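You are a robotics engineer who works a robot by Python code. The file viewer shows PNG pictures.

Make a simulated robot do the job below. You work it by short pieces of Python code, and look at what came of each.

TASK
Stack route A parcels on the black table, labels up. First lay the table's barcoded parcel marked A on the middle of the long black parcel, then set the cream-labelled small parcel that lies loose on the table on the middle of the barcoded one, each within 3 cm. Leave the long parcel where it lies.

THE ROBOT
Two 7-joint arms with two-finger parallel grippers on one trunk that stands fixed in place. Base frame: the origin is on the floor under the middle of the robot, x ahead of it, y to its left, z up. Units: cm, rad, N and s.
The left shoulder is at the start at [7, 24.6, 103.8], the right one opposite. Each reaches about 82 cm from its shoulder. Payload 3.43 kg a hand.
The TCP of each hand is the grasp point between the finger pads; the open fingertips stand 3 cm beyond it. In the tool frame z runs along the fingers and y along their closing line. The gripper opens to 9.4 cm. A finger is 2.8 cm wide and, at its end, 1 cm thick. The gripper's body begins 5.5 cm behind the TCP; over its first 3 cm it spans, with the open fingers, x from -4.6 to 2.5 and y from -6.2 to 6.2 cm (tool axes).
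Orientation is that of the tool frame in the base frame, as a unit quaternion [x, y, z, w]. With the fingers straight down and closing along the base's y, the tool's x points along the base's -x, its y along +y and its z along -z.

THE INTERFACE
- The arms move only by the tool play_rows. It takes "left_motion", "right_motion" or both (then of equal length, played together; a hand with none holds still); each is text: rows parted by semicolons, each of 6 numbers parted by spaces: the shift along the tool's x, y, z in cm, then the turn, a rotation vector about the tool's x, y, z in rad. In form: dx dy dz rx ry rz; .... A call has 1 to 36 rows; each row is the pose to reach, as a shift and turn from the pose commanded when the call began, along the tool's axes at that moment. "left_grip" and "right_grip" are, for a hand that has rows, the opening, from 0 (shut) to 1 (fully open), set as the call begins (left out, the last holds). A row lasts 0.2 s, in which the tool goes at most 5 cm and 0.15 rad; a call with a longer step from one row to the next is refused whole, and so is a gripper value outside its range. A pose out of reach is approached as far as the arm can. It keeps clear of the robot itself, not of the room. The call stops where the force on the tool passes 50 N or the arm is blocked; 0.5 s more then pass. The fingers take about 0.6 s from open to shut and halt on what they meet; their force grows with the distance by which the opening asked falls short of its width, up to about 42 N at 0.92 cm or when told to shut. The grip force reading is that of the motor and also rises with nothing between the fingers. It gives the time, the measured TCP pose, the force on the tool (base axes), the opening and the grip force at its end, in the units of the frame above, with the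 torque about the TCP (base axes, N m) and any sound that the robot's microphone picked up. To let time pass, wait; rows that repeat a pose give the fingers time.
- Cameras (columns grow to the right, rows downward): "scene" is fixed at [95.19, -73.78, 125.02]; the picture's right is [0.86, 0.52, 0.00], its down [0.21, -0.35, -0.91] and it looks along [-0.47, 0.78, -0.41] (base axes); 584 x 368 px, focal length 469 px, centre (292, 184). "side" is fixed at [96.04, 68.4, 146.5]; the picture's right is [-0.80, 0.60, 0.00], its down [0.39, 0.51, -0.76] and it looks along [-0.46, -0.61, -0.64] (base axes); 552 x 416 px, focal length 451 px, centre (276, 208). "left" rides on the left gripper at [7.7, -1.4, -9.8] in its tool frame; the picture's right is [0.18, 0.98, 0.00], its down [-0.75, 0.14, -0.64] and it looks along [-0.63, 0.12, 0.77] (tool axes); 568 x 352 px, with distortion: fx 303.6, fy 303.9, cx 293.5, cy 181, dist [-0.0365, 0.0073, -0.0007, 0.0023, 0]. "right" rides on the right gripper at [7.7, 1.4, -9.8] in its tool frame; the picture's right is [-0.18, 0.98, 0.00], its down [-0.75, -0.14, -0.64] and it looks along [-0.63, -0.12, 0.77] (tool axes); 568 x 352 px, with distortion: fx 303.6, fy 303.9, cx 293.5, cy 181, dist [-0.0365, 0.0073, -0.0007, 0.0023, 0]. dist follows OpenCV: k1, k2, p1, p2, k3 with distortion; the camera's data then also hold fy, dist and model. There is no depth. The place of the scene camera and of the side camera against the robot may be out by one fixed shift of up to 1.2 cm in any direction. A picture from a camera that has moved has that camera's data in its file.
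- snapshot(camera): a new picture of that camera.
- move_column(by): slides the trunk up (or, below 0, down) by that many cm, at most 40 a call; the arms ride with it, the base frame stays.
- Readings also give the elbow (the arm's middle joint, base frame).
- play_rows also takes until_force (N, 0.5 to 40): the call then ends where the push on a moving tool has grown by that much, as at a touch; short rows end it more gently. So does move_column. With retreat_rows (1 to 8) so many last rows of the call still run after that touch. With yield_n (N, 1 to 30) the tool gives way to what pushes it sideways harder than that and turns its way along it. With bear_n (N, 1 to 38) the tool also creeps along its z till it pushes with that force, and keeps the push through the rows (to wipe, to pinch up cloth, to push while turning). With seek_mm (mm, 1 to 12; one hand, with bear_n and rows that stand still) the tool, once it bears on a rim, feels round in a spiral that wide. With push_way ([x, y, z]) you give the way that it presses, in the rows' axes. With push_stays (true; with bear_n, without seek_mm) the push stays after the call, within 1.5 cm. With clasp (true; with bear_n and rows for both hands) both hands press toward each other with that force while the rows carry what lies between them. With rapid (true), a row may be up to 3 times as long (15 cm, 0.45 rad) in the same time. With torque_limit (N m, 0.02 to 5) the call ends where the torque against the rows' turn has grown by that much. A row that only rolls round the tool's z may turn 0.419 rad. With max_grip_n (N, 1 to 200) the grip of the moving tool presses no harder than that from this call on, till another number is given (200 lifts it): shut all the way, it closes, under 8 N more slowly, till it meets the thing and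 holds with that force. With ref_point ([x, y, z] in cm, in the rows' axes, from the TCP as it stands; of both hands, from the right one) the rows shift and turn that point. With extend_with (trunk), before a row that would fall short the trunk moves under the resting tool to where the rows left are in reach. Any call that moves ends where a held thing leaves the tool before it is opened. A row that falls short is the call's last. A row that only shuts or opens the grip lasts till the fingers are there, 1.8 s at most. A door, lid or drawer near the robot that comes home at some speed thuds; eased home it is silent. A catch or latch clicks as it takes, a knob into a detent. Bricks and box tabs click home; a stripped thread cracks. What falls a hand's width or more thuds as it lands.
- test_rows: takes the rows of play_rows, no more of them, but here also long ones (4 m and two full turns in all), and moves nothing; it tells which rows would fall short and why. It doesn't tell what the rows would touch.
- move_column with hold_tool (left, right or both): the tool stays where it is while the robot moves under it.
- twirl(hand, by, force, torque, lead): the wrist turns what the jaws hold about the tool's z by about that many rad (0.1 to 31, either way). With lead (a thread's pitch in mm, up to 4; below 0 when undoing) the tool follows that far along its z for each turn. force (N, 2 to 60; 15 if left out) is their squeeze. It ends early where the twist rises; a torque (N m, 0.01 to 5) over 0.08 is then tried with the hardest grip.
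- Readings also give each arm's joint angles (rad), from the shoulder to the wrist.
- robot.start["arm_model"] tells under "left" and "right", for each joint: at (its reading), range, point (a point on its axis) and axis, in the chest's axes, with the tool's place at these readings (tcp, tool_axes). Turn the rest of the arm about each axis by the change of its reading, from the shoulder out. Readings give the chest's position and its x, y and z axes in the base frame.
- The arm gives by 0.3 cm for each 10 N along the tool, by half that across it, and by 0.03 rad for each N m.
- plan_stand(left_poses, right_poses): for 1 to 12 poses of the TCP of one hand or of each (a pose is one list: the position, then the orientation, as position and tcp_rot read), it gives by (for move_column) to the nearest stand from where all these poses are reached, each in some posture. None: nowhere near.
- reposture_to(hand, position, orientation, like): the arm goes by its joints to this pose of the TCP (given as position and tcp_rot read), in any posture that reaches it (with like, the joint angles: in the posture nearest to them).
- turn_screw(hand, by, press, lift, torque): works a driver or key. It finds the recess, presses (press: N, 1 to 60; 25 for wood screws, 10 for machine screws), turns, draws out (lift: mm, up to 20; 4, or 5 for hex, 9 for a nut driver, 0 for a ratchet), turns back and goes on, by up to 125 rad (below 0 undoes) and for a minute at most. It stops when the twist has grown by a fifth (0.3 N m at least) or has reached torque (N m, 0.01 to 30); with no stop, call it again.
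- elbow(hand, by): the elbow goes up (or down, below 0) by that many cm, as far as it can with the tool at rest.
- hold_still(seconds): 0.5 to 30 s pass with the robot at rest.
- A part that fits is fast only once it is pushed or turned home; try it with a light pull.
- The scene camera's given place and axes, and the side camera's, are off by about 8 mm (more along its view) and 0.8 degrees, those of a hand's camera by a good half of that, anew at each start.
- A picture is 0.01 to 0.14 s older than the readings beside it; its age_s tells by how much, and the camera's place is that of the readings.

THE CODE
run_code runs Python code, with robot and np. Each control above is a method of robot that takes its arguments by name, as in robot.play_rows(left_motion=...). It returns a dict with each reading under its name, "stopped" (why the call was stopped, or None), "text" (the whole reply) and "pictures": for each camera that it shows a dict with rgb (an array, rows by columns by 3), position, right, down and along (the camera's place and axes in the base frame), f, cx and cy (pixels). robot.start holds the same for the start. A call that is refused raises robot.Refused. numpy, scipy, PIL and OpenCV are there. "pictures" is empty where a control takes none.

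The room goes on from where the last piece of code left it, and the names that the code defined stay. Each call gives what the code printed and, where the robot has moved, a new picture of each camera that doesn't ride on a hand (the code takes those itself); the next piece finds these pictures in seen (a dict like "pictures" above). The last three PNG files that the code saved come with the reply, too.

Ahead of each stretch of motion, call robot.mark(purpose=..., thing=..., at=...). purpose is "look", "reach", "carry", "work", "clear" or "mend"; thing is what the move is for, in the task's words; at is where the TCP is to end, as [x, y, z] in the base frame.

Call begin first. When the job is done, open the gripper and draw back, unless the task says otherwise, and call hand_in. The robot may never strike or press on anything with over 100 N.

Request:
begin()

```text
The code runs in /workdir/runs/start0.
clock: 0.0
left_position: [49.8, 35.04, 111.48]
left_tcp_rot: [0.0, 1.0, 0.0, 0.0]
left_contact_force: [0.3, -0.1, -0.5]
left_ft_torque: [-0.03, -0.01, 0.01]
left_finger_gap: 9.39
left_finger_force: 0.1
left_joint angles: [2.873, 0.031, -0.267, 1.401, 0.59, -1.773, 0.281]
left_elbow: [17.26, 26.31, 131.0]
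right_position: [41.68, -7.83, 100.9]
right_tcp_rot: [0.0, 1.0, 0.0, 0.0]
right_contact_force: [-0.4, 0.7, 0.8]
right_ft_torque: [0.01, -0.02, 0.0]
right_finger_gap: 9.39
right_finger_force: 0.1
right_joint angles: [2.96, 0.031, 0.511, 1.88, 0.243, -1.321, 0.927]
right_elbow: [14.83, -23.89, 131.96]
trunk travel left (down, up): [-61.8, 22.2]
chest position: [0.01, -0.04, 103.79]
chest axes: [[1.0, -0.0002, -0.0001], [0.0002, 1.0, -0.0001], [0.0001, 0.0001, 1.0]]
at 0 s; pictures: scene, side
```

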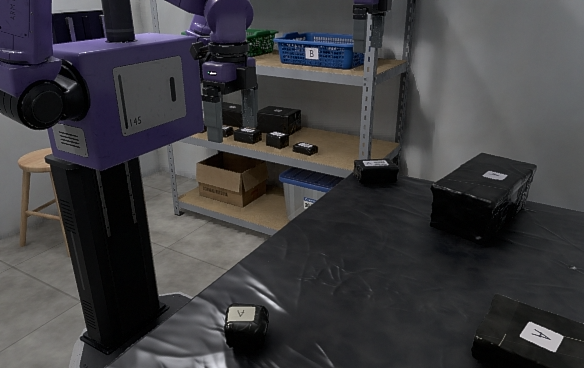

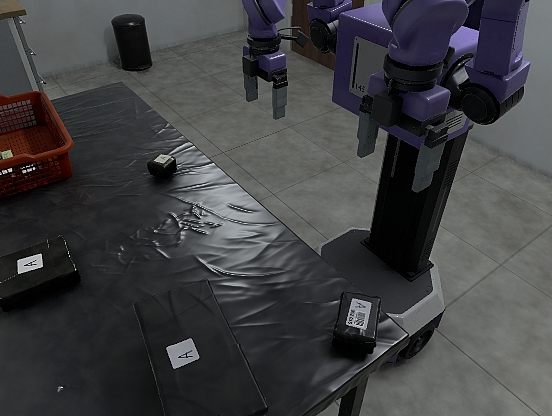

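```python
from PIL import Image
import cv2
print(robot.start.keys())
P=robot.start['pictures']
for k,v in P.items(): print(k,{a:b for a,b in v.items() if a!='rgb'})
def save(p,name,s=2,box=None):
    im=Image.fromarray(p['rgb'])
    if box: im=im.crop(box)
    im.resize((im.width*s,im.height*s),Image.BICUBIC).save(name)
L0=robot.snapshot(camera='left'); R0=robot.snapshot(camera='right')
print(L0['text']); print(L0.keys())
print({a:b for a,b in L0['pictures']['left'].items() if a!='rgb'})
save(L0['pictures']['left'],'l.png');save(R0['pictures']['right'],'r.png'); save(P['side'],'side.png')
print(robot.start['arm_model'])
```

```text
dict_keys(['stopped', 'text', 'clock', 'left_position', 'left_tcp_rot', 'left_contact_force', 'left_ft_torque', 'left_finger_gap', 'left_finger_force', 'left_joint angles', 'left_elbow', 'right_position', 'right_tcp_rot', 'right_contact_force', 'right_ft_torque', 'right_finger_gap', 'right_finger_force', 'right_joint angles', 'right_elbow', 'trunk travel left (down, up)', 'chest position', 'chest axes', 'pictures', 'arm_model'])
scene {'position': array([ 95.19, -73.78, 125.02]), 'right': array([0.8568, 0.5156, 0.    ]), 'down': array([ 0.2124, -0.353 , -0.9112]), 'along': array([-0.4698,  0.7808, -0.4119]), 'f': 469.4, 'cx': 292.0, 'cy': 184.0, 'age_s': 0.115}
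right {'position': array([ 34.06,  -6.31, 110.69]), 'right': array([ 1.851e-01,  9.827e-01, -4.000e-04]), 'down': array([ 0.7527, -0.1416,  0.6429]), 'along': array([ 0.6318, -0.1194, -0.7658]), 'f': 303.6, 'cx': 293.5, 'cy': 181.0, 'fy': 303.9, 'dist': array([-0.0365,  0.0073, -0.0007,  0.0023,  0.    ]), 'model': 'radial', 'age_s': 0.117}
left {'position': array([ 42.2 ,  33.72, 121.36]), 'right': array([-1.831e-01,  9.831e-01, -8.000e-04]), 'down': array([0.7529, 0.1408, 0.6429]), 'along': array([ 0.6321,  0.1173, -0.766 ]), 'f': 303.6, 'cx': 293.5, 'cy': 181.0, 'fy': 303.9, 'dist': array([-0.0365,  0.0073, -0.0007,  0.0023,  0.    ]), 'model': 'radial', 'age_s': 0.102}
side {'position': array([ 96.04,  68.4 , 146.5 ]), 'right': array([-0.7963,  0.6049,  0.    ]), 'down': array([ 0.3899,  0.5133, -0.7645]), 'along': array([-0.4625, -0.6088, -0.6446]), 'f': 451.0, 'cx': 276.0, 'cy': 208.0, 'age_s': 0.096}
taken
dict_keys(['stopped', 'text', 'taken', 'pictures'])
{'position': array([ 42.2 ,  33.72, 121.36]), 'right': array([-1.831e-01,  9.831e-01, -8.000e-04]), 'down': array([0.7529, 0.1408, 0.6429]), 'along': array([ 0.6321,  0.1173, -0.766 ]), 'f': 303.6, 'cx': 293.5, 'cy': 181.0, 'fy': 303.9, 'dist': array([-0.0365,  0.0073, -0.0007,  0.0023,  0.    ]), 'model': 'radial', 'age_s': 0.102}
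{'left': {'at': [2.87316, 0.03194, -0.26616, 1.40237, 0.59062, -1.77343, 0.28082], 'range': [[-1.15192, 2.96706], [-0.40143, 2.56563], [-2.56563, 2.56563], [0.03491, 2.51327], [-2.86234, 2.86234], [-2.86234, 2.86234], [-3.00197, 3.00197]], 'point': [[6.99, 17.7, 0.01], [6.99, 24.62, 0.01], [9.29, 24.9, 8.38], [17.41, 26.32, 27.13], [28.0, 29.12, 29.02], [49.81, 35.13, 26.78], [49.82, 35.13, 21.28]], 'axis': [[0.0, -1.0, -0.0001], [-0.9642, 0.0, 0.2652], [-0.265, -0.0319, -0.9637], [-0.2618, 0.9643, 0.0401], [-0.9593, -0.2646, 0.0986], [-0.2405, -0.832, 0.5], [-0.0007, 0.0, 1.0]], 'slides': [False, False, False, False, False, False, False], 'tcp': [49.83, 35.13, 7.78], 'tool_axes': [[-1.0, 0.0003, -0.0007], [0.0003, 1.0, 0.0], [0.0007, 0.0, -1.0]]}, 'right': {'at': [2.96008, 0.03089, 0.51068, 1.88042, 0.24278, -1.32121, 0.92642], 'range': [[-1.15192, 2.96706], [-0.40143, 2.56563], [-2.56563, 2.56563], [0.03491, 2.51327], [-2.86234, 2.86234], [-2.86234, 2.86234], [-3.00197, 3.00197]], 'point': [[6.99, -17.72, 0.01], [6.99, -24.64, 0.01], [8.55, -24.91, 8.55], [14.76, -24.09, 28.05], [24.24, -18.65, 26.04], [41.63, -7.85, 16.14], [41.63, -7.85, 10.64]], 'axis': [[0.0, -1.0, -0.0001], [0.9836, 0.0, -0.1804], [0.1803, -0.031, 0.9831], [-0.476, 0.8719, 0.1148], [0.7649, 0.4748, -0.4352], [0.6923, -0.5202, -0.5001], [0.0002, 0.0002, -1.0]], 'slides': [False, False, False, False, False, False, False], 'tcp': [41.64, -7.85, -2.86], 'tool_axes': [[-1.0, 0.0002, -0.0002], [0.0002, 1.0, 0.0002], [0.0002, 0.0002, -1.0]]}}
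at 0 s; pictures: l.png, r.png, side.png
```

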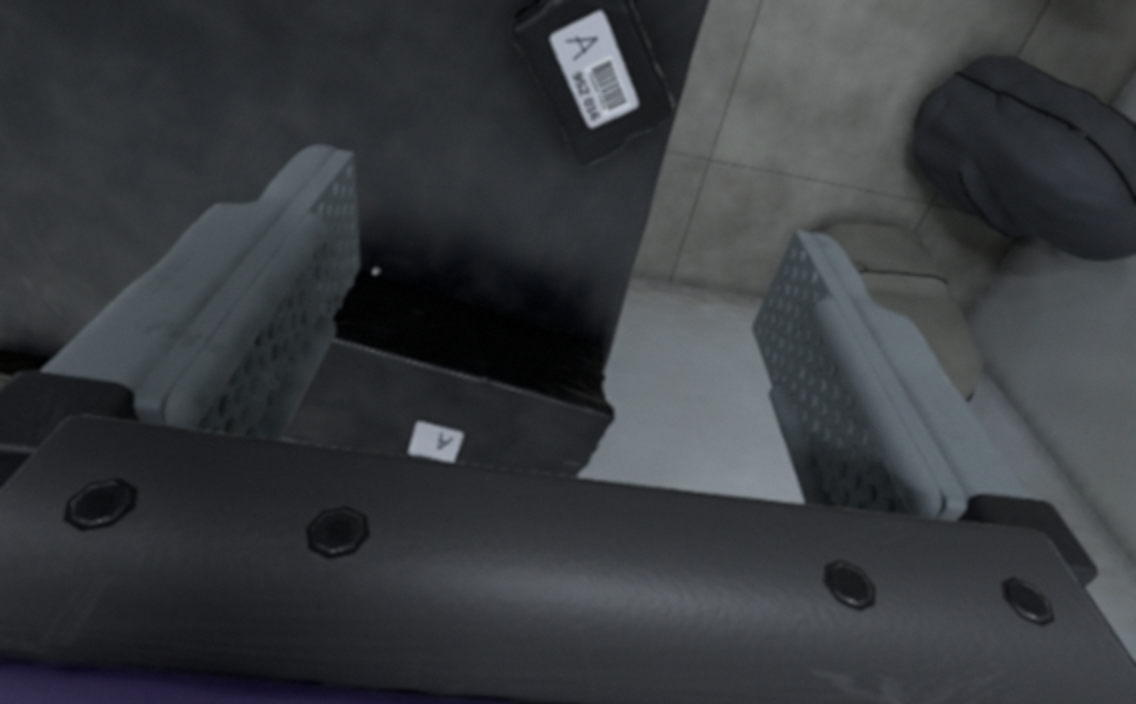

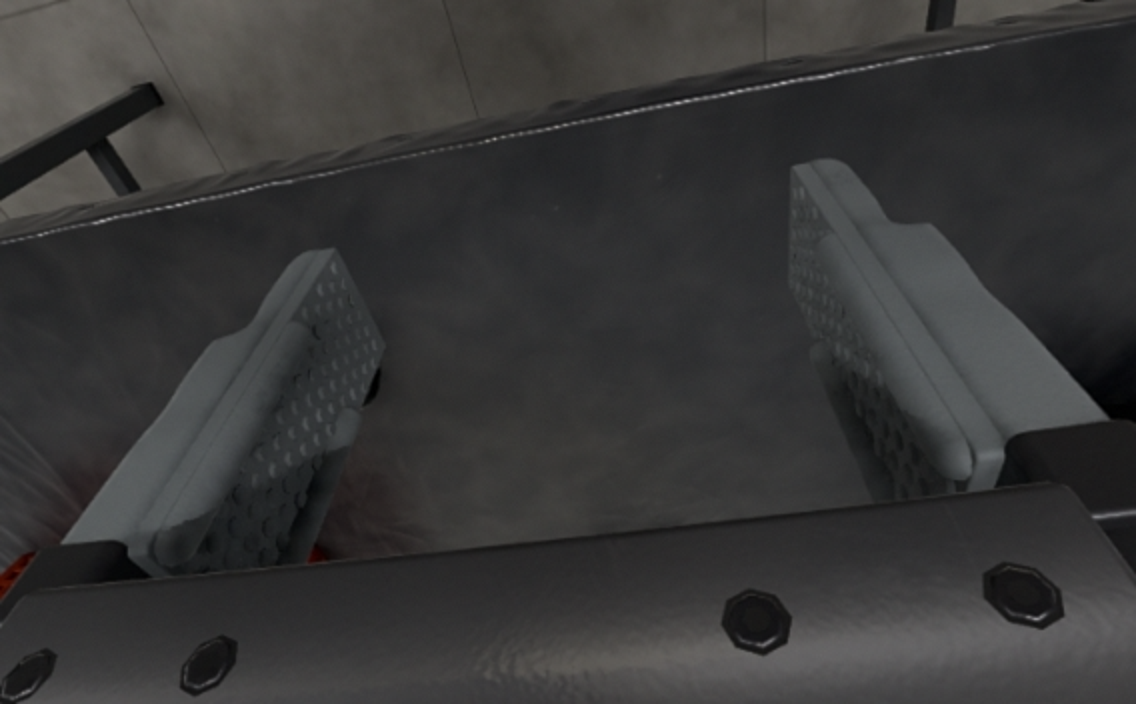

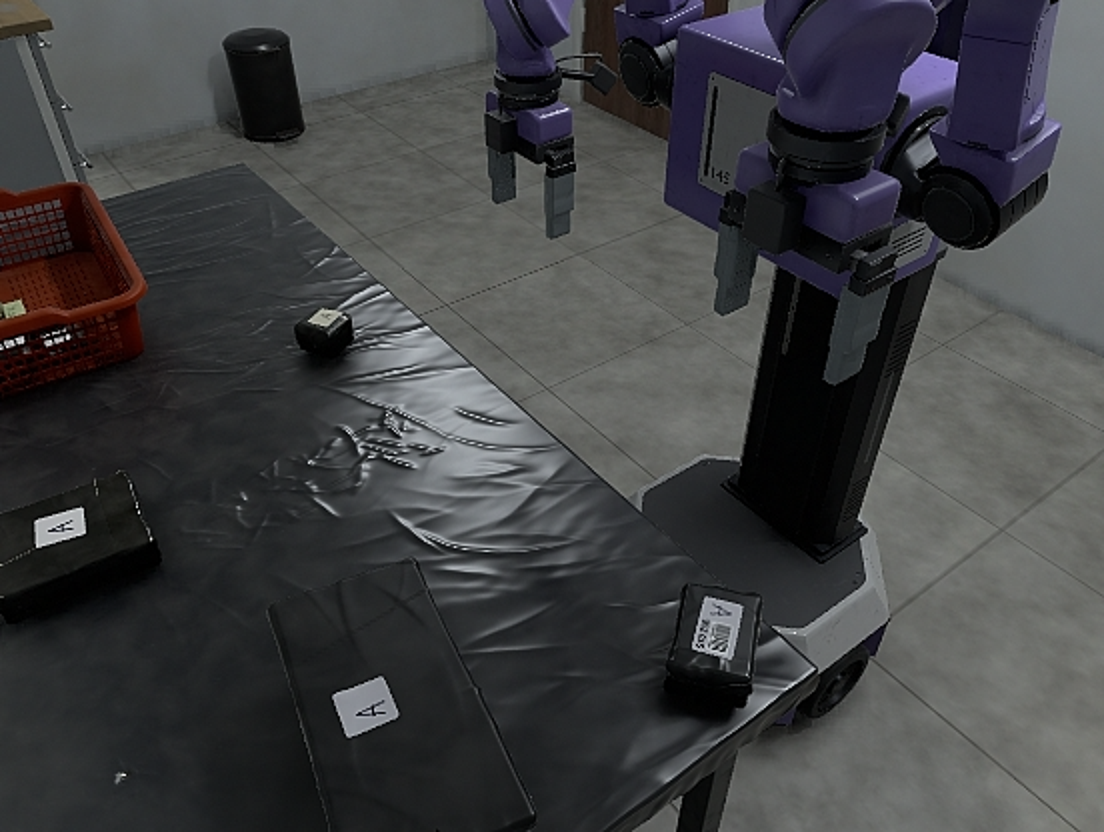

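```python
from PIL import ImageDraw
def zoom(p,name,box,s=6,gamma=0.5,grid=10,pts=None):
    a=(255*(p['rgb']/255.)**gamma).astype(np.uint8)
    im=Image.fromarray(a).crop(box); im=im.resize((im.width*s,im.height*s),Image.BICUBIC)
    d=ImageDraw.Draw(im)
    for x in range((box[0]//grid+1)*grid,box[2],grid):
        X=(x-box[0]+.5)*s; d.line([(X,0),(X,8)],fill='yellow'); d.text((X-8,10),str(x),fill='yellow')
        for y in range((box[1]//grid+1)*grid,box[3],grid):
            Y=(y-box[1]+.5)*s; d.point([(X,Y),(X+1,Y),(X,Y+1)],fill='yellow')
    for y in range((box[1]//grid+1)*grid,box[3],grid):
        Y=(y-box[1]+.5)*s; d.line([(0,Y),(8,Y)],fill='yellow'); d.text((10,Y-5),str(y),fill='yellow')
    if pts is not None:
        for poly in pts:
            q=[((u-box[0]+.5)*s,(v-box[1]+.5)*s) for u,v in poly]
            if len(q)==1: d.ellipse([q[0][0]-3,q[0][1]-3,q[0][0]+3,q[0][1]+3],outline='red')
            else: d.line(q,fill='red')
    im.save(name)
zoom(P['scene'],'a.png',(340,135,550,255),6)
zoom(P['side'],'b.png',(120,265,400,416),5)
zoom(L0['pictures']['left'],'c.png',(130,0,380,250),4)
```

```text
at 0 s; pictures: a.png, b.png, c.png
```

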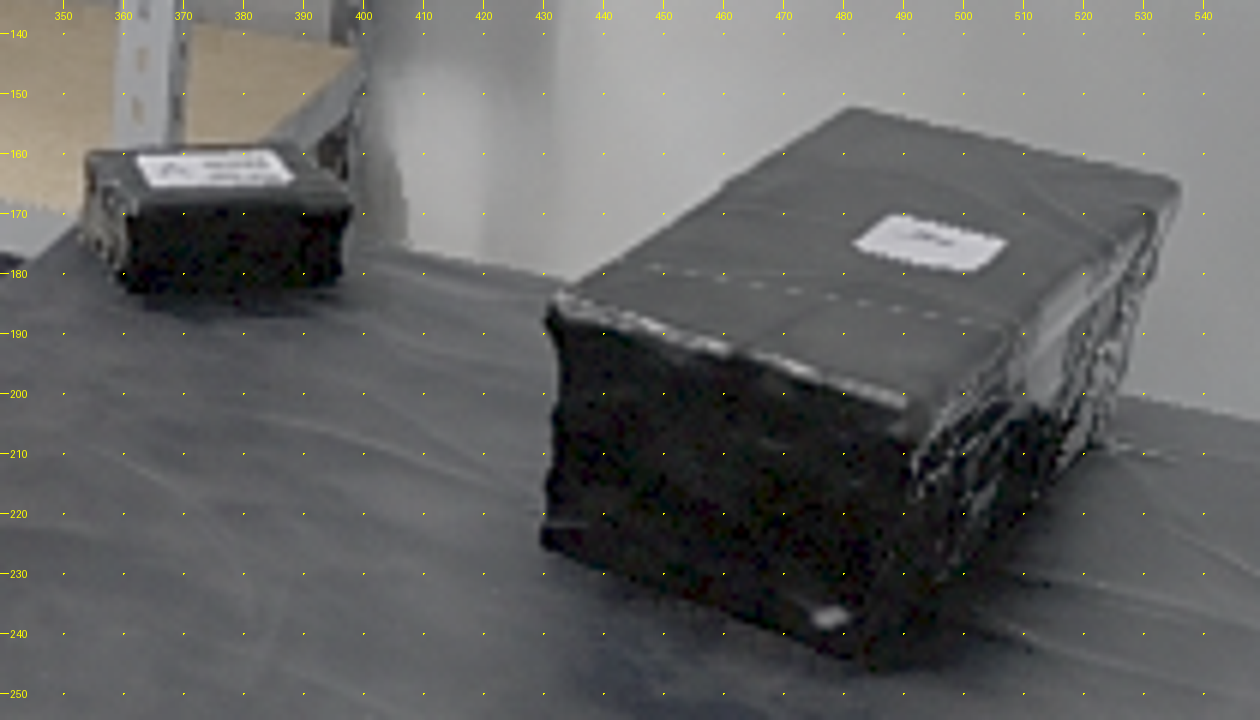

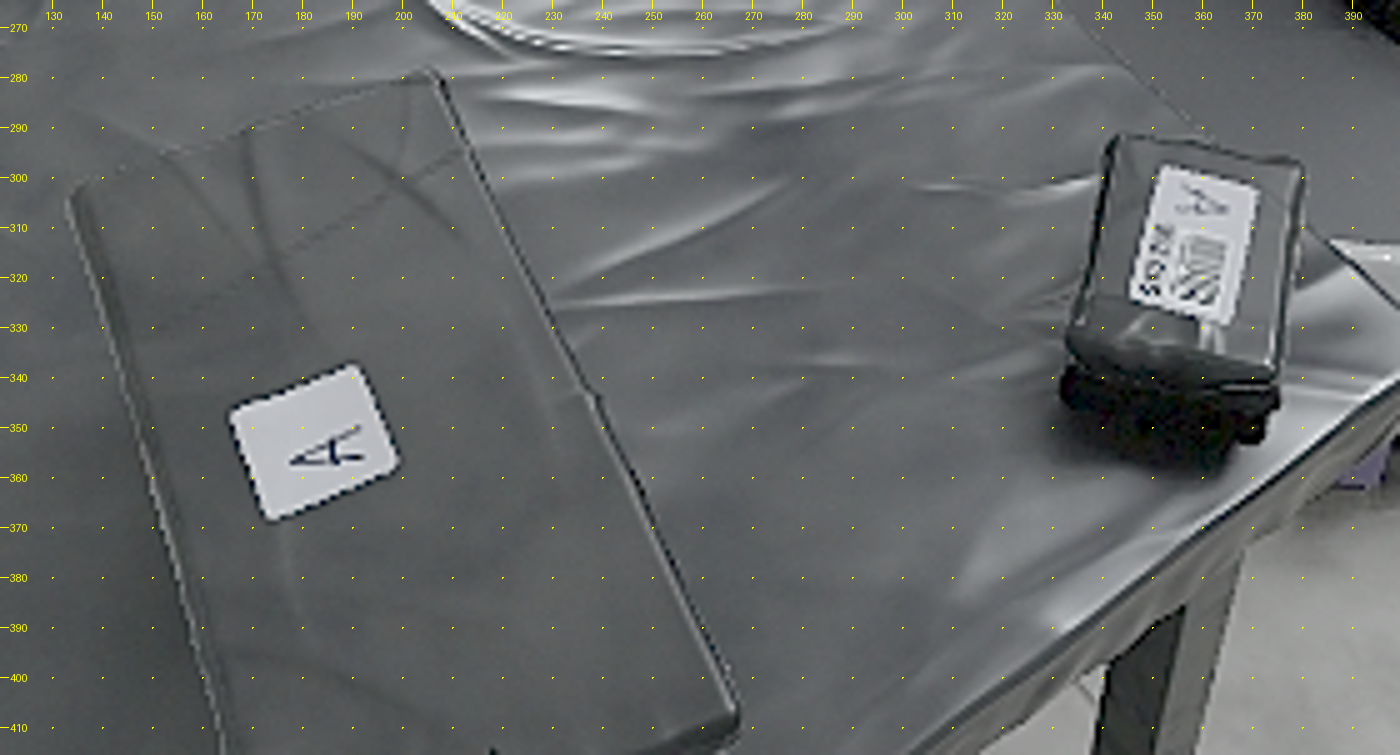

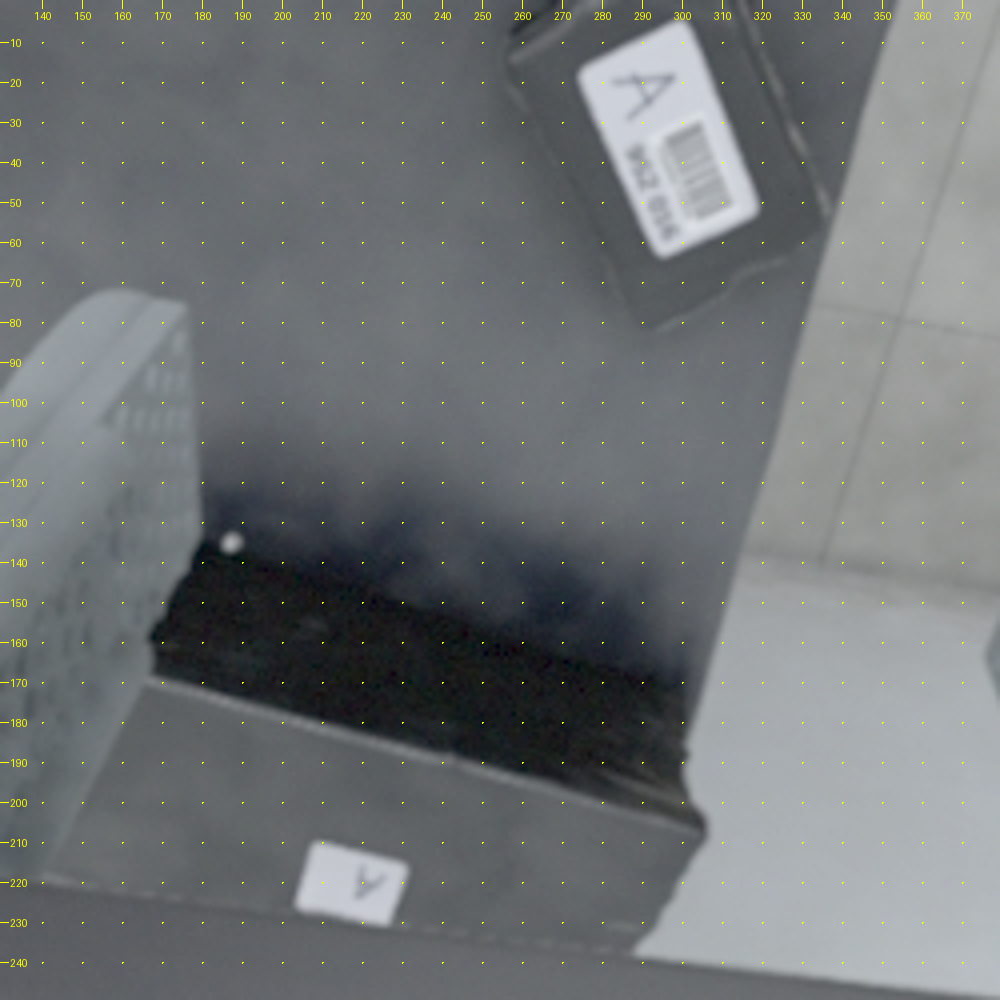

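```python
def ray(p,u,v):
    if 'dist' in p:
        K=np.array([[p['f'],0,p['cx']],[0,p['fy'],p['cy']],[0,0,1]])
        x,y=cv2.undistortPoints(np.array([[[u,v]]],float),K,np.array(p['dist']))[0,0]
    else: x,y=(u-p['cx'])/p['f'],(v-p['cy'])/p['f']
    d=x*p['right']+y*p['down']+p['along']
    return np.array(p['position'],float),d/np.linalg.norm(d)
def proj(p,X):
    d=np.array(X,float)-p['position']; c=np.array([d@p['right'],d@p['down'],d@p['along']])
    if 'dist' in p:
        K=np.array([[p['f'],0,p['cx']],[0,p['fy'],p['cy']],[0,0,1]])
        return cv2.projectPoints(c[None],np.zeros(3),np.zeros(3),K,np.array(p['dist']))[0][0,0]
    return np.array([p['cx']+p['f']*c[0]/c[2],p['cy']+p['f']*c[1]/c[2]])
def tri(obs):
    A=np.zeros((3,3));b=np.zeros(3);rs=[ray(p,*uv) for p,uv in obs]
    for o,d in rs:
        M=np.eye(3)-np.outer(d,d);A+=M;b+=M@o
    X=np.linalg.solve(A,b)
    return X.round(2),[round(float(np.linalg.norm(np.cross(X-o,d))),2) for o,d in rs]
def onz(p,uv,z):
    o,d=ray(p,*uv);return (o+d*(z-o[2])/d[2]).round(2)
sc,sd,l0,r0=P['scene'],P['side'],L0['pictures']['left'],R0['pictures']['right']
# barcoded label corners
F={}
F['b1']=[(sc,(364.5,165.5)),(sd,(352,297.5)),(l0,(273.5,17))]
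F['b2']=[(sc,(362,160)),(sd,(371.5,301.5)),(l0,(300.5,3.5))]
F['b3']=[(sc,(385,159.5)),(sd,(365.5,330)),(l0,(319.5,53))]
F['b4']=[(sc,(389,165)),(sd,(345,325)),(l0,(294.5,64.5))]
F['L1']=[(sc,(481,176)),(sd,(190.5,337)),(l0,(207.5,209.3))]
F['L2']=[(sc,(488,170)),(sd,(200,358)),(l0,(232,215))]
F['L3']=[(sc,(508,174)),(sd,(173.5,369.5)),(l0,(226.5,231.3))]
F['L4']=[(sc,(502,180)),(sd,(165,347)),(l0,(202.7,226.3))]
F['Lc1']=[(sc,(431,184)),(sd,(207,278))]
F['Lc2']=[(sc,(481,152)),(sd,(267.5,407)),(l0,(306,207))]
F['Lc4']=[(sc,(494,203)),(sd,(133,302))]
for k,o in F.items():
    print(k,tri(o), tri(o[1:])[0] if len(o)==3 else '', tri(o[:2])[0])
zoom(sc,'a.png',(200,285,300,368),10)
zoom(sd,'b.png',(130,135,200,195),12)
zoom(sc,'c.png',(0,0,584,368),2,0.6,50)
```

```text
b1 (array([51.83, 33.47, 78.55]), [0.89, 0.38, 0.97]) [51.22 33.02 77.55] [52.26 34.08 78.8 ]
b2 (array([49.74, 36.51, 78.69]), [0.95, 0.33, 0.97]) [49.05 36.1  77.72] [50.22 37.06 78.99]
b3 (array([55.06, 40.2 , 78.56]), [0.79, 0.3, 0.83]) [54.57 39.91 77.73] [55.45 40.69 78.89]
b4 (array([57.25, 37.18, 78.49]), [0.85, 0.37, 0.87]) [56.74 36.84 77.7 ] [57.62 37.74 78.8 ]
L1 (array([81.82, 26.51, 84.63]), [0.55, 0.5, 0.64]) [81.67 26.24 84.13] [81.95 27.23 84.81]
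L2 (array([82.5 , 30.74, 84.64]), [0.56, 0.46, 0.63]) [82.35 30.49 84.13] [82.62 31.4  84.86]
L3 (array([86.7 , 30.05, 84.86]), [0.55, 0.56, 0.65]) [86.55 29.81 84.38] [86.79 30.79 85.04]
L4 (array([86.04, 25.79, 84.93]), [0.62, 0.62, 0.7]) [85.82 25.54 84.48] [86.14 26.61 85.08]
Lc1 (array([73.64, 18.08, 84.59]), [0.3, 0.3])  [73.64 18.08 84.59]
Lc2 (array([78.71, 43.12, 84.2 ]), [0.55, 0.33, 0.58]) [78.53 42.95 83.68] [78.86 43.58 84.53]
Lc4 (array([86.51, 15.14, 84.7 ]), [0.36, 0.36])  [86.51 15.14 84.7 ]
at 0 s; pictures: a.png, b.png, c.png
```

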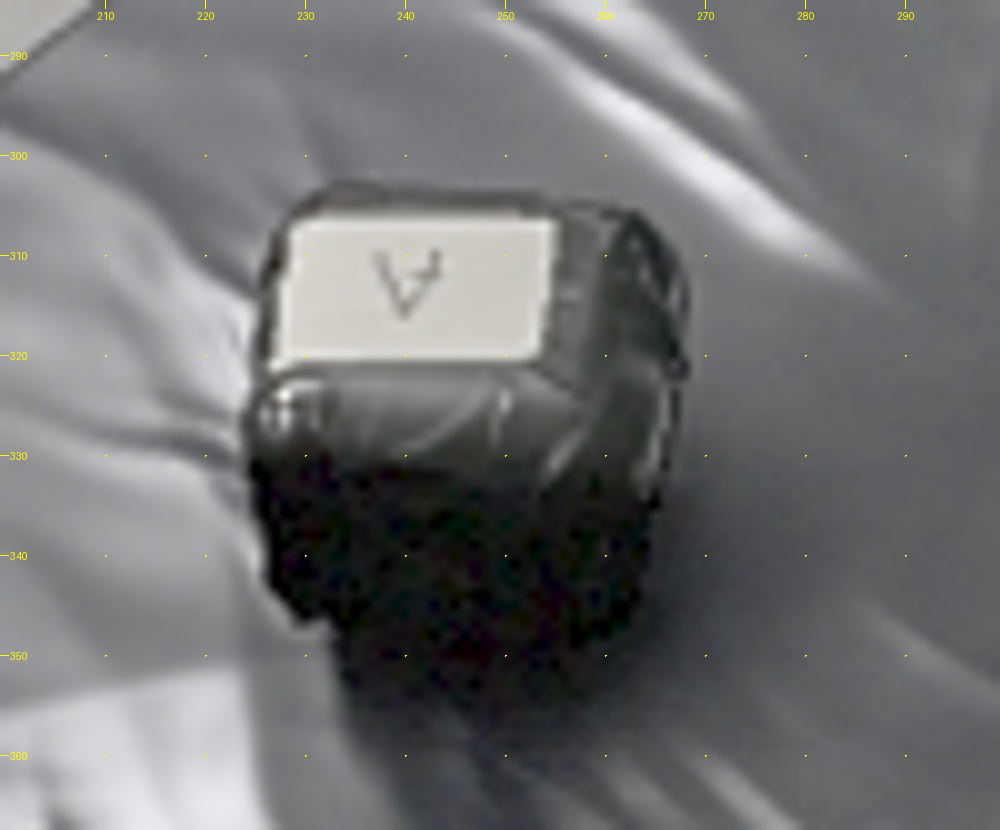

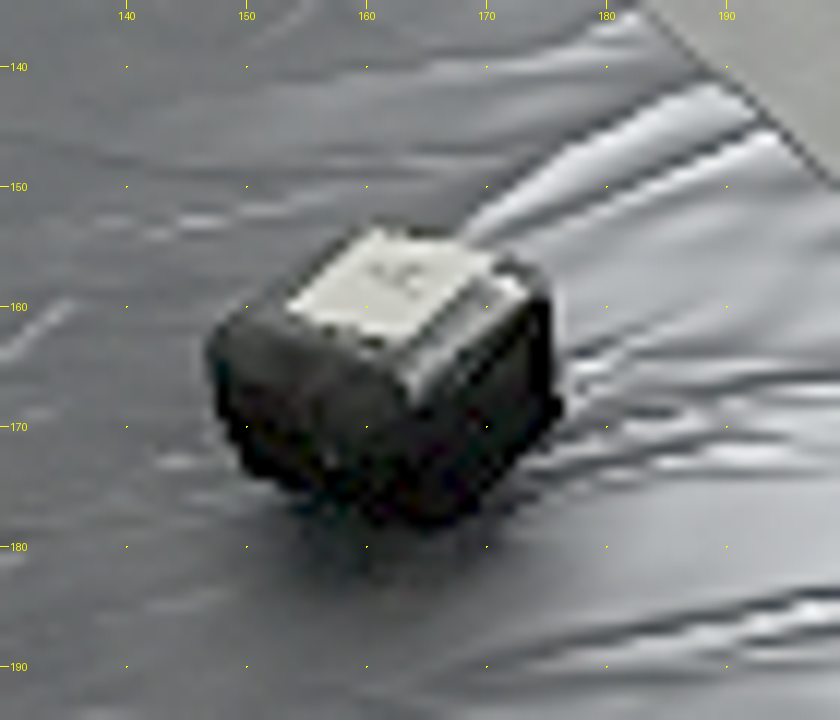

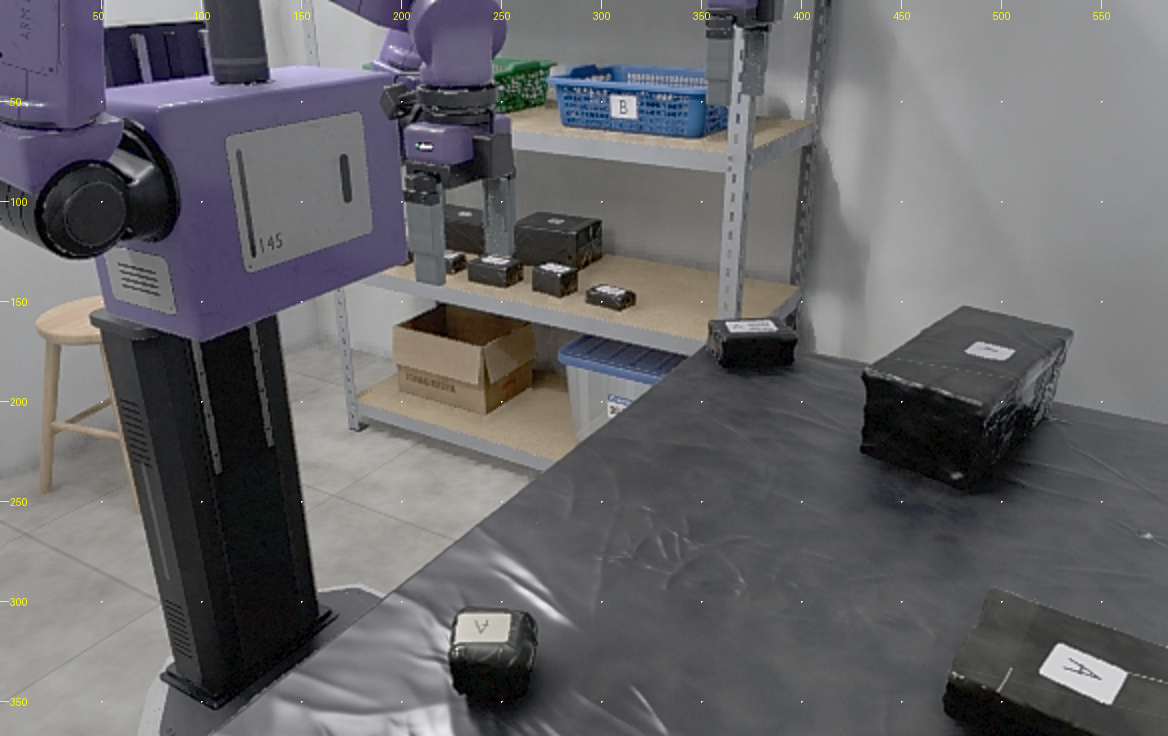

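```python
G={}
G['c1']=[(sc,(228.5,306)),(sd,(170.8,155.3))]
G['c2']=[(sc,(255.3,306)),(sd,(163,163))]
G['c3']=[(sc,(253.5,320.5)),(sd,(153.2,160))]
G['c4']=[(sc,(226.3,321)),(sd,(161,153.3))]
for k,o in G.items(): print(k,tri(o))
zoom(sc,'a.png',(460,280,584,368),8)
zoom(sd,'b.png',(0,80,110,330),5)
for z in (73,74,75):
    print(z,onz(sc,(429.5,225),z),onz(sc,(485,246),z),onz(sc,(361,183),z),onz(sc,(396,182),z), onz(sd,(409,335),z))
from scipy.spatial.transform import Rotation as Rot
AM=robot.start['arm_model']
def fk(q,side='left',chest=(0,0,103.8),full=False):
    m=AM[side];R=np.eye(3);t=np.zeros(3);pts=[]
    for i in range(7):
        a=np.array(m['axis'][i]);a=a/np.linalg.norm(a);p=np.array(m['point'][i])
        pts.append(R@p+t+chest)
        Ri=Rot.from_rotvec(a*(q[i]-m['at'][i])).as_matrix()
        t=t+R@(p-Ri@p);R=R@Ri
    X=R@np.array(m['tcp'])+t+chest; Rt=R@np.array(m['tool_axes']).T
    return (X,Rt,np.array(pts)) if full else (X,Rt)
pt=np.array(AM['left']['point'])
print(np.linalg.norm(pt[3]-pt[1]),np.linalg.norm(pt[5]-pt[3]),np.linalg.norm(np.array(AM['left']['tcp'])-pt[5]))
for e in (0.035,0.1,0.2,0.3,0.4,0.5,0.6,0.8,1.0):
    q=list(AM['left']['at']);q[3]=e
    _,_,p=fk(q,full=True);print(e,np.linalg.norm(p[5]-p[1]))
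```

```text
c1 (array([ 57.21, -29.74,  79.03]), [0.29, 0.29])
c2 (array([ 60.61, -27.63,  79.04]), [0.36, 0.36])
c3 (array([ 62.15, -30.4 ,  79.04]), [0.45, 0.45])
c4 (array([ 58.84, -32.41,  78.88]), [0.34, 0.34])
73 [73.99 21.58 73.  ] [86.45 18.69 73.  ] [51.5  35.01 73.  ] [59.38 40.52 73.  ] [45.82 43.96 73.  ]
74 [74.4  19.75 74.  ] [86.61 16.92 74.  ] [52.34 32.92 74.  ] [60.07 38.33 74.  ] [46.5 44.3 74. ]
75 [74.81 17.92 75.  ] [86.78 15.14 75.  ] [53.18 30.83 75.  ] [60.76 36.13 75.  ] [47.19 44.63 75.  ]
29.10259094994808 33.57824593393765 19.000010526312874
0.035 62.492899801075545
0.1 62.61726874833499
0.2 62.680105229178594
0.3 62.587073396925426
0.4 62.33840935830377
0.5 61.93474430641671
0.6 61.37710321215517
0.8 59.80594825782994
1.0 57.64092094866359
at 0 s; pictures: a.png, b.png
```

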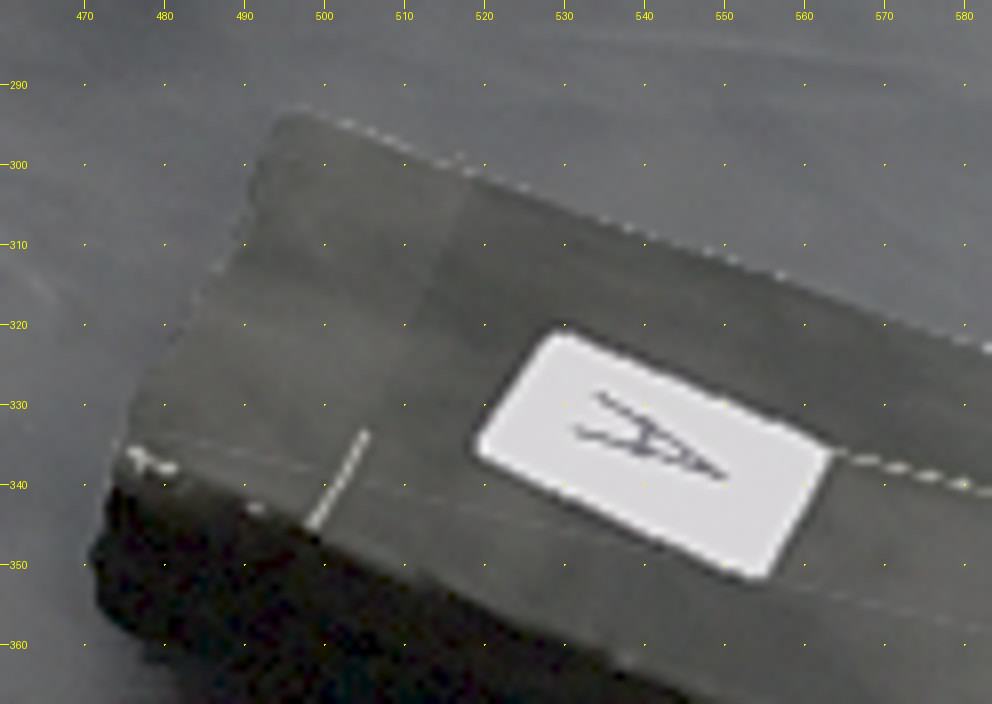

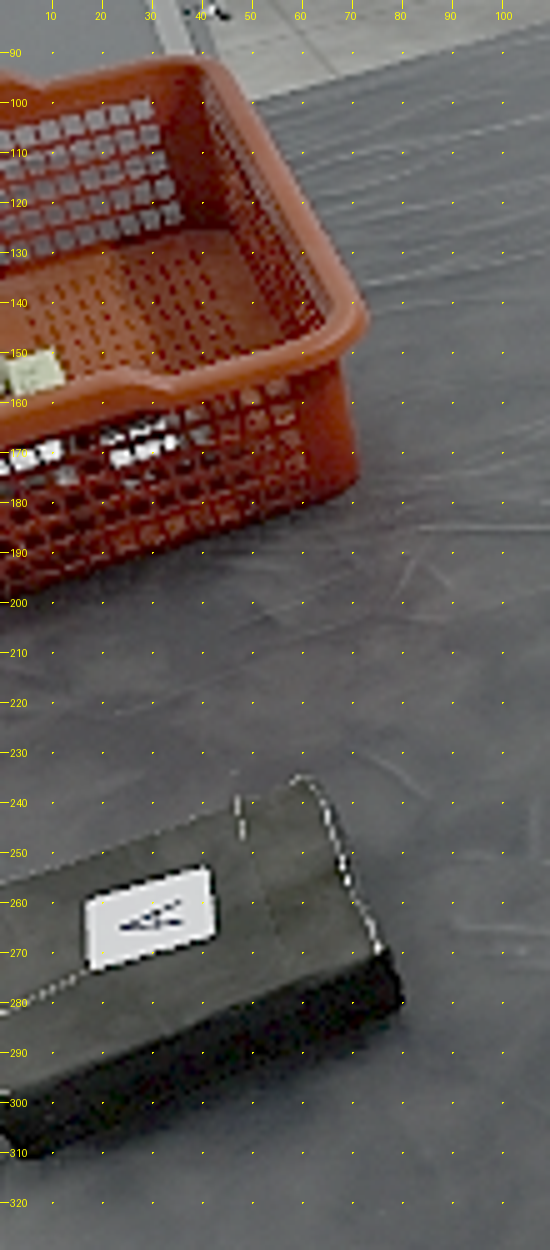

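```python
def ori(az,tilt,roll=0):
    # fingers lean by tilt (deg) from straight down toward azimuth az; roll about the tool z (180 = camera on top)
    R0_=Rot.from_quat([0,1,0,0])
    return Rot.from_euler('z',az,degrees=True)*Rot.from_euler('y',-tilt,degrees=True)*R0_*Rot.from_euler('z',roll,degrees=True)
def ps(p,R,hand='left'):
    try:
        r=robot.plan_stand(**{hand+'_poses':[list(map(float,p))+list(map(float,R.as_quat()))]})
        return r['text']
    except robot.Refused as e: return 'REF '+str(e)
print(ori(0,55).as_matrix().round(2))
for roll in (0,180):
  for t in (35,40,45,50,55,60):
    R=ori(3,t,roll);z=R.as_matrix()[:,2]
    print('place',roll,t,ps(np.array([82.6,28.8,86.7])-1.0*z,R))
for roll in (0,180):
  for t in (45,55,60,65,70):
    R=ori(-58,t,roll);z=R.as_matrix()[:,2]
    print('cream',roll,t,ps(np.array([60.2,-30,77.2])-1.0*z,R))
```

```text
[[-0.57  0.    0.82]
 [ 0.    1.    0.  ]
 [-0.82  0.   -0.57]]
place 0 35 by: None
place 0 40 by: None
place 0 45 by: None
place 0 50 by: None
place 0 55 by: -10.0
place 0 60 by: 0.0
place 180 35 by: None
place 180 40 by: None
place 180 45 by: None
place 180 50 by: None
place 180 55 by: -10.0
place 180 60 by: 0.0
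cream 0 45 by: None
cream 0 55 by: None
cream 0 60 by: None
cream 0 65 by: None
cream 0 70 by: None
cream 180 45 by: None
cream 180 55 by: None
cream 180 60 by: None
cream 180 65 by: None
cream 180 70 by: None
at 0 s; pictures: scene, side
```

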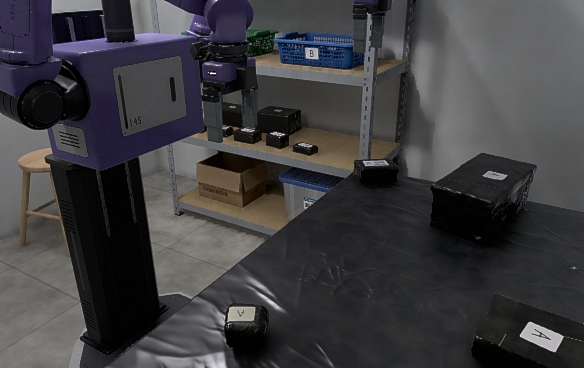

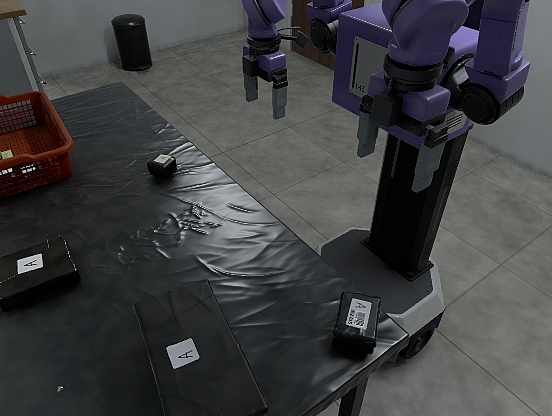

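```python
from scipy.optimize import least_squares
def ik(p,R,side='left',chest=(0,0,103.8),q0=None,w=0.0):
    rg=np.array(AM[side]['range']);q0=np.clip(np.array(q0 if q0 is not None else AM[side]['at']),rg[:,0]+.021,rg[:,1]-.021)
    Rm=R.as_matrix()
    def f(q):
        X,Rt=fk(q,side,chest)
        return np.r_[X-p,20*Rot.from_matrix(Rt@Rm.T).as_rotvec(),w*(q-q0)]
    s=least_squares(f,q0,bounds=(rg[:,0]+.02,rg[:,1]-.02),max_nfev=60)
    return s.x,np.linalg.norm(s.fun[:6])
rng=np.random.default_rng(0)
rg=np.array(AM['left']['range'])
for t in (55,65):
  for cz in (103.8,90):
    R=ori(-58,t,180);z=R.as_matrix()[:,2];p=np.array([60.2,-30,77.2])-1.0*z
    best=min((ik(p,R,chest=(0,0,cz),q0=rng.uniform(rg[:,0],rg[:,1])) for _ in range(6)),key=lambda a:a[1])
    print(t,cz,best[0].round(2),round(best[1],2))
for d in (1,2,3,5,8,12):
    R=ori(-58,60,180);z=R.as_matrix()[:,2];p=np.array([60.2,-30,77.2])-d*z
    print(d,ps(p,R))
cur={'left':(np.array(robot.start['left_position']),Rot.from_quat(robot.start['left_tcp_rot'])),'right':(np.array(robot.start['right_position']),Rot.from_quat(robot.start['right_tcp_rot']))}
def rows(hand,poses):
    p0,R0_=cur[hand]
    return '; '.join(' '.join('%.4f'%x for x in np.r_[R0_.inv().apply(np.array(p)-p0),(R0_.inv()*R).as_rotvec()]) for p,R in poses)
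for roll in (0,):
    Rg=ori(34.5,56,roll);Rp=ori(3,56,roll)
    way=[((46,32,86),Rg),((52.2,36,77.4),Rg),((56,35,91),Rg),((81.8,28.8,89.5),Rp),((81.8,28.8,87),Rp)]
    print(robot.test_rows(left_motion=rows('left',way))['text'])
```

```text
55 103.8 [ 1.24 -0.38  1.56  0.62 -1.76 -0.48 -2.98] 0.89
55 90 [ 1.65 -0.36  1.37  0.74  1.53  0.6  -0.03] 0.0
65 103.8 [ 1.17 -0.38  1.57  0.59  1.2   0.25 -0.09] 0.0
65 90 [ 1.75 -0.31  1.12  0.9   1.51  0.21  0.45] 0.0
1 by: None
2 by: None
3 by: None
5 by: 0.0
8 by: 0.0
12 by: 0.0
every row is in reach
at 0 s; pictures: scene, side
```

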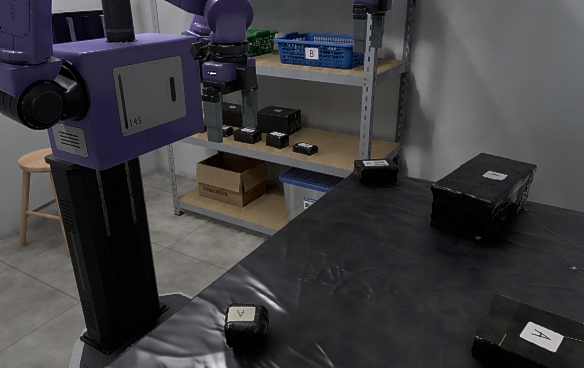

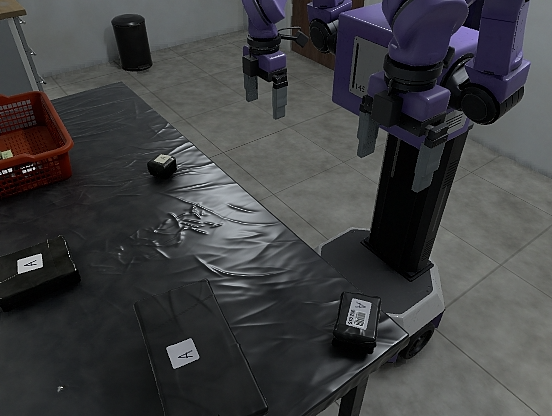

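```python
for az in (-45,-52,-58,-65):
    out=[]
    for t in (58,65,72):
        for d in (1.5,3):
            R=ori(az,t,180);z=R.as_matrix()[:,2];p=np.array([60.0,-30,77.0])-d*z
            out.append((t,d,ps(p,R)[4:]))
    print(az,out)
for sgn in (1,-1):
    R=ori(-58,60,180);z=R.as_matrix()[:,2];p=np.array([60.0,-30,77.0])-1.5*z
    way=[((55,32,100),ori(0,30,sgn*90)),((60,25,95),ori(0,56,sgn*179)),((58,-10,88),ori(-40,60,sgn*179)),(p,R)]
    print(robot.test_rows(left_motion=rows('left',way))['text'])
zoom(sc,'a.png',(170,0,290,150),7)
zoom(sd,'b.png',(220,0,480,200),5)
```

```text
-45 [(58, 1.5, 'None'), (58, 3, '0.0'), (65, 1.5, 'None'), (65, 3, '0.0'), (72, 1.5, '-10.0'), (72, 3, '0.0')]
-52 [(58, 1.5, 'None'), (58, 3, 'None'), (65, 1.5, 'None'), (65, 3, '-10.0'), (72, 1.5, '-10.0'), (72, 3, '-10.0')]
-58 [(58, 1.5, 'None'), (58, 3, 'None'), (65, 1.5, 'None'), (65, 3, '0.0'), (72, 1.5, '-10.0'), (72, 3, '-10.0')]
-65 [(58, 1.5, 'None'), (58, 3, 'None'), (65, 1.5, 'None'), (65, 3, 'None'), (72, 1.5, '-10.0'), (72, 3, '-10.0')]
left hand would fall short: row 3, 4 (row 3: the arm would meet the other arm; short by 0.3 cm and 0.052 rad; another posture of the arm reaches the last pose; with extend_with the robot looks for a place from which the rows are in reach)
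left hand would fall short: row 3, 4 (row 3: the arm would meet the other arm; short by 1.0 cm and 0.017 rad; another posture of the arm reaches the last pose; with extend_with the robot looks for a place from which the rows are in reach)
at 0 s; pictures: scene, side, a.png, b.png
```

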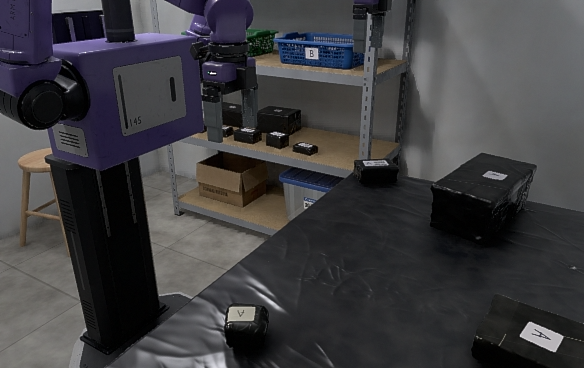

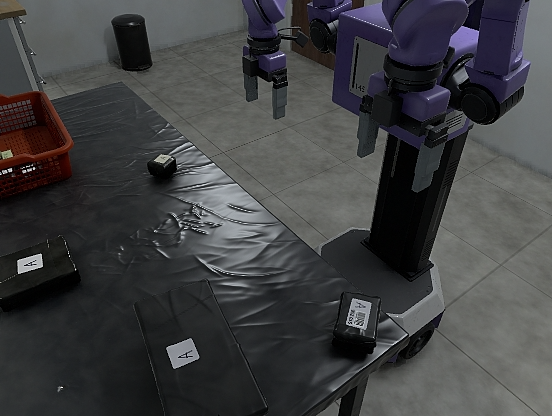

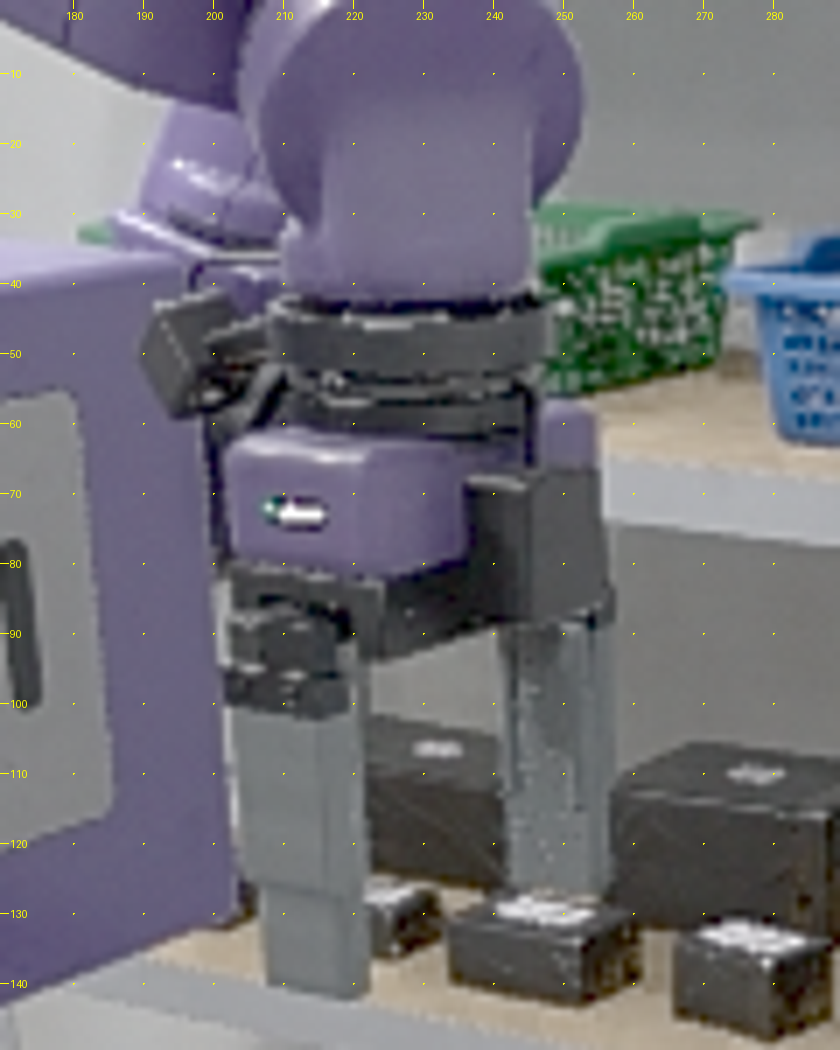

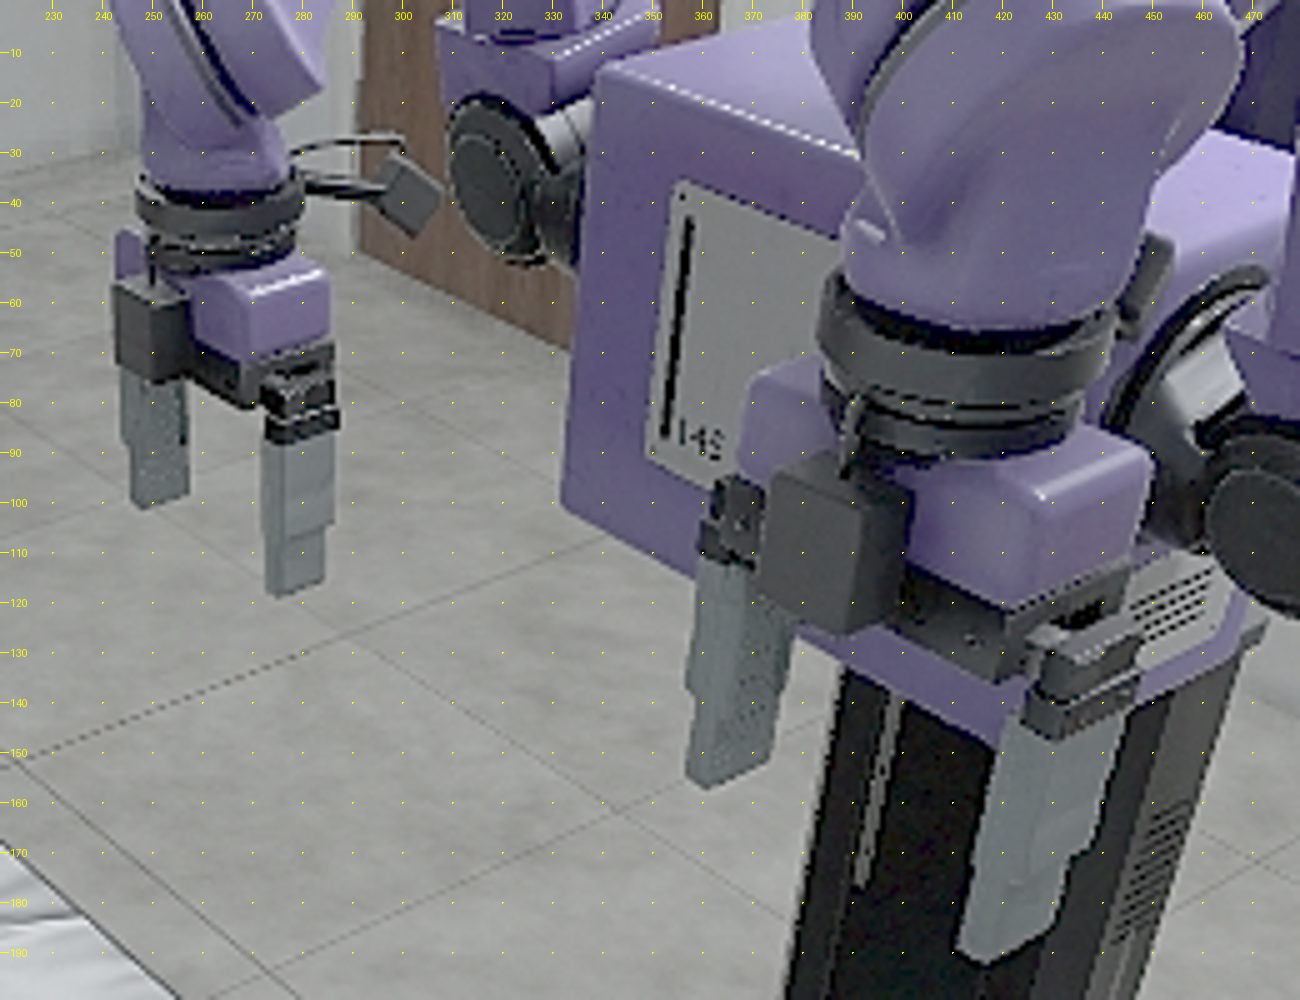

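```python
def route(sgn,t,dz,d=1.0,azc=-58,tc=None):
    tc=tc or t
    up=np.array([0,0,dz]);r=sgn*179.9
    Rg=ori(34.5,t,r);Rp=ori(3,t,r);Rc=ori(azc,tc,r);z=Rc.as_matrix()[:,2];p=np.array([60.0,-30,77.0])-d*z
    way=[((50,34,100),ori(17,28,sgn*90)),((48,33,86),Rg),((52.2,36,77.4),Rg),((56,35,91),Rg),((81.8,28.8,89.5),Rp),((81.8,28.8,87),Rp),((70,27,95),Rp),((58,-5,90),ori(-35,tc,r)),(p-5*z+[0,0,3],Rc),(p,Rc),(p-3*z+[0,0,6],Rc),((62,0,95),ori(-30,tc,r)),((81.8,28.8,93),ori(3,tc,r)),((81.8,28.8,91),ori(3,tc,r))]
    return [(np.array(p)+up,R) for p,R in way]
for sgn in (1,-1):
  for dz in (0,7,12):
    way=route(sgn,60,dz)
    rw=[(np.array((36,-34,104.)),cur['right'][1])]*len(way)
    try: print(sgn,dz,robot.test_rows(left_motion=rows('left',way),right_motion=rows('right',rw))['text'])
    except robot.Refused as e: print(e)
```

```text
1 0 left hand would fall short: row 8, 10, 13 (row 8: the arm is stretched; short by 19.3 cm and 3.194 rad; another posture of the arm reaches the last pose; with extend_with the robot looks for a place from which the rows are in reach)
1 7 left hand would fall short: row 8, 13 (row 8: the arm is stretched; short by 20.9 cm and 3.456 rad; another posture of the arm reaches the last pose; with extend_with the robot looks for a place from which the rows are in reach)
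1 12 left hand would fall short: row 8, 13 (row 8: the arm is stretched; short by 22.1 cm and 3.648 rad; another posture of the arm reaches the last pose; with extend_with the robot looks for a place from which the rows are in reach)
-1 0 left hand would fall short: row 8, 10, 13 (row 8: the arm is stretched; short by 19.7 cm and 3.229 rad; another posture of the arm reaches the last pose; with extend_with the robot looks for a place from which the rows are in reach)
-1 7 left hand would fall short: row 8, 10, 13 (row 8: the arm is stretched; short by 20.8 cm and 3.456 rad; another posture of the arm reaches the last pose; with extend_with the robot looks for a place from which the rows are in reach)
-1 12 left hand would fall short: row 8, 13 (row 8: the arm is stretched; short by 22.0 cm and 3.613 rad; another posture of the arm reaches the last pose; with extend_with the robot looks for a place from which the rows are in reach)
at 0 s; pictures: scene, side
```

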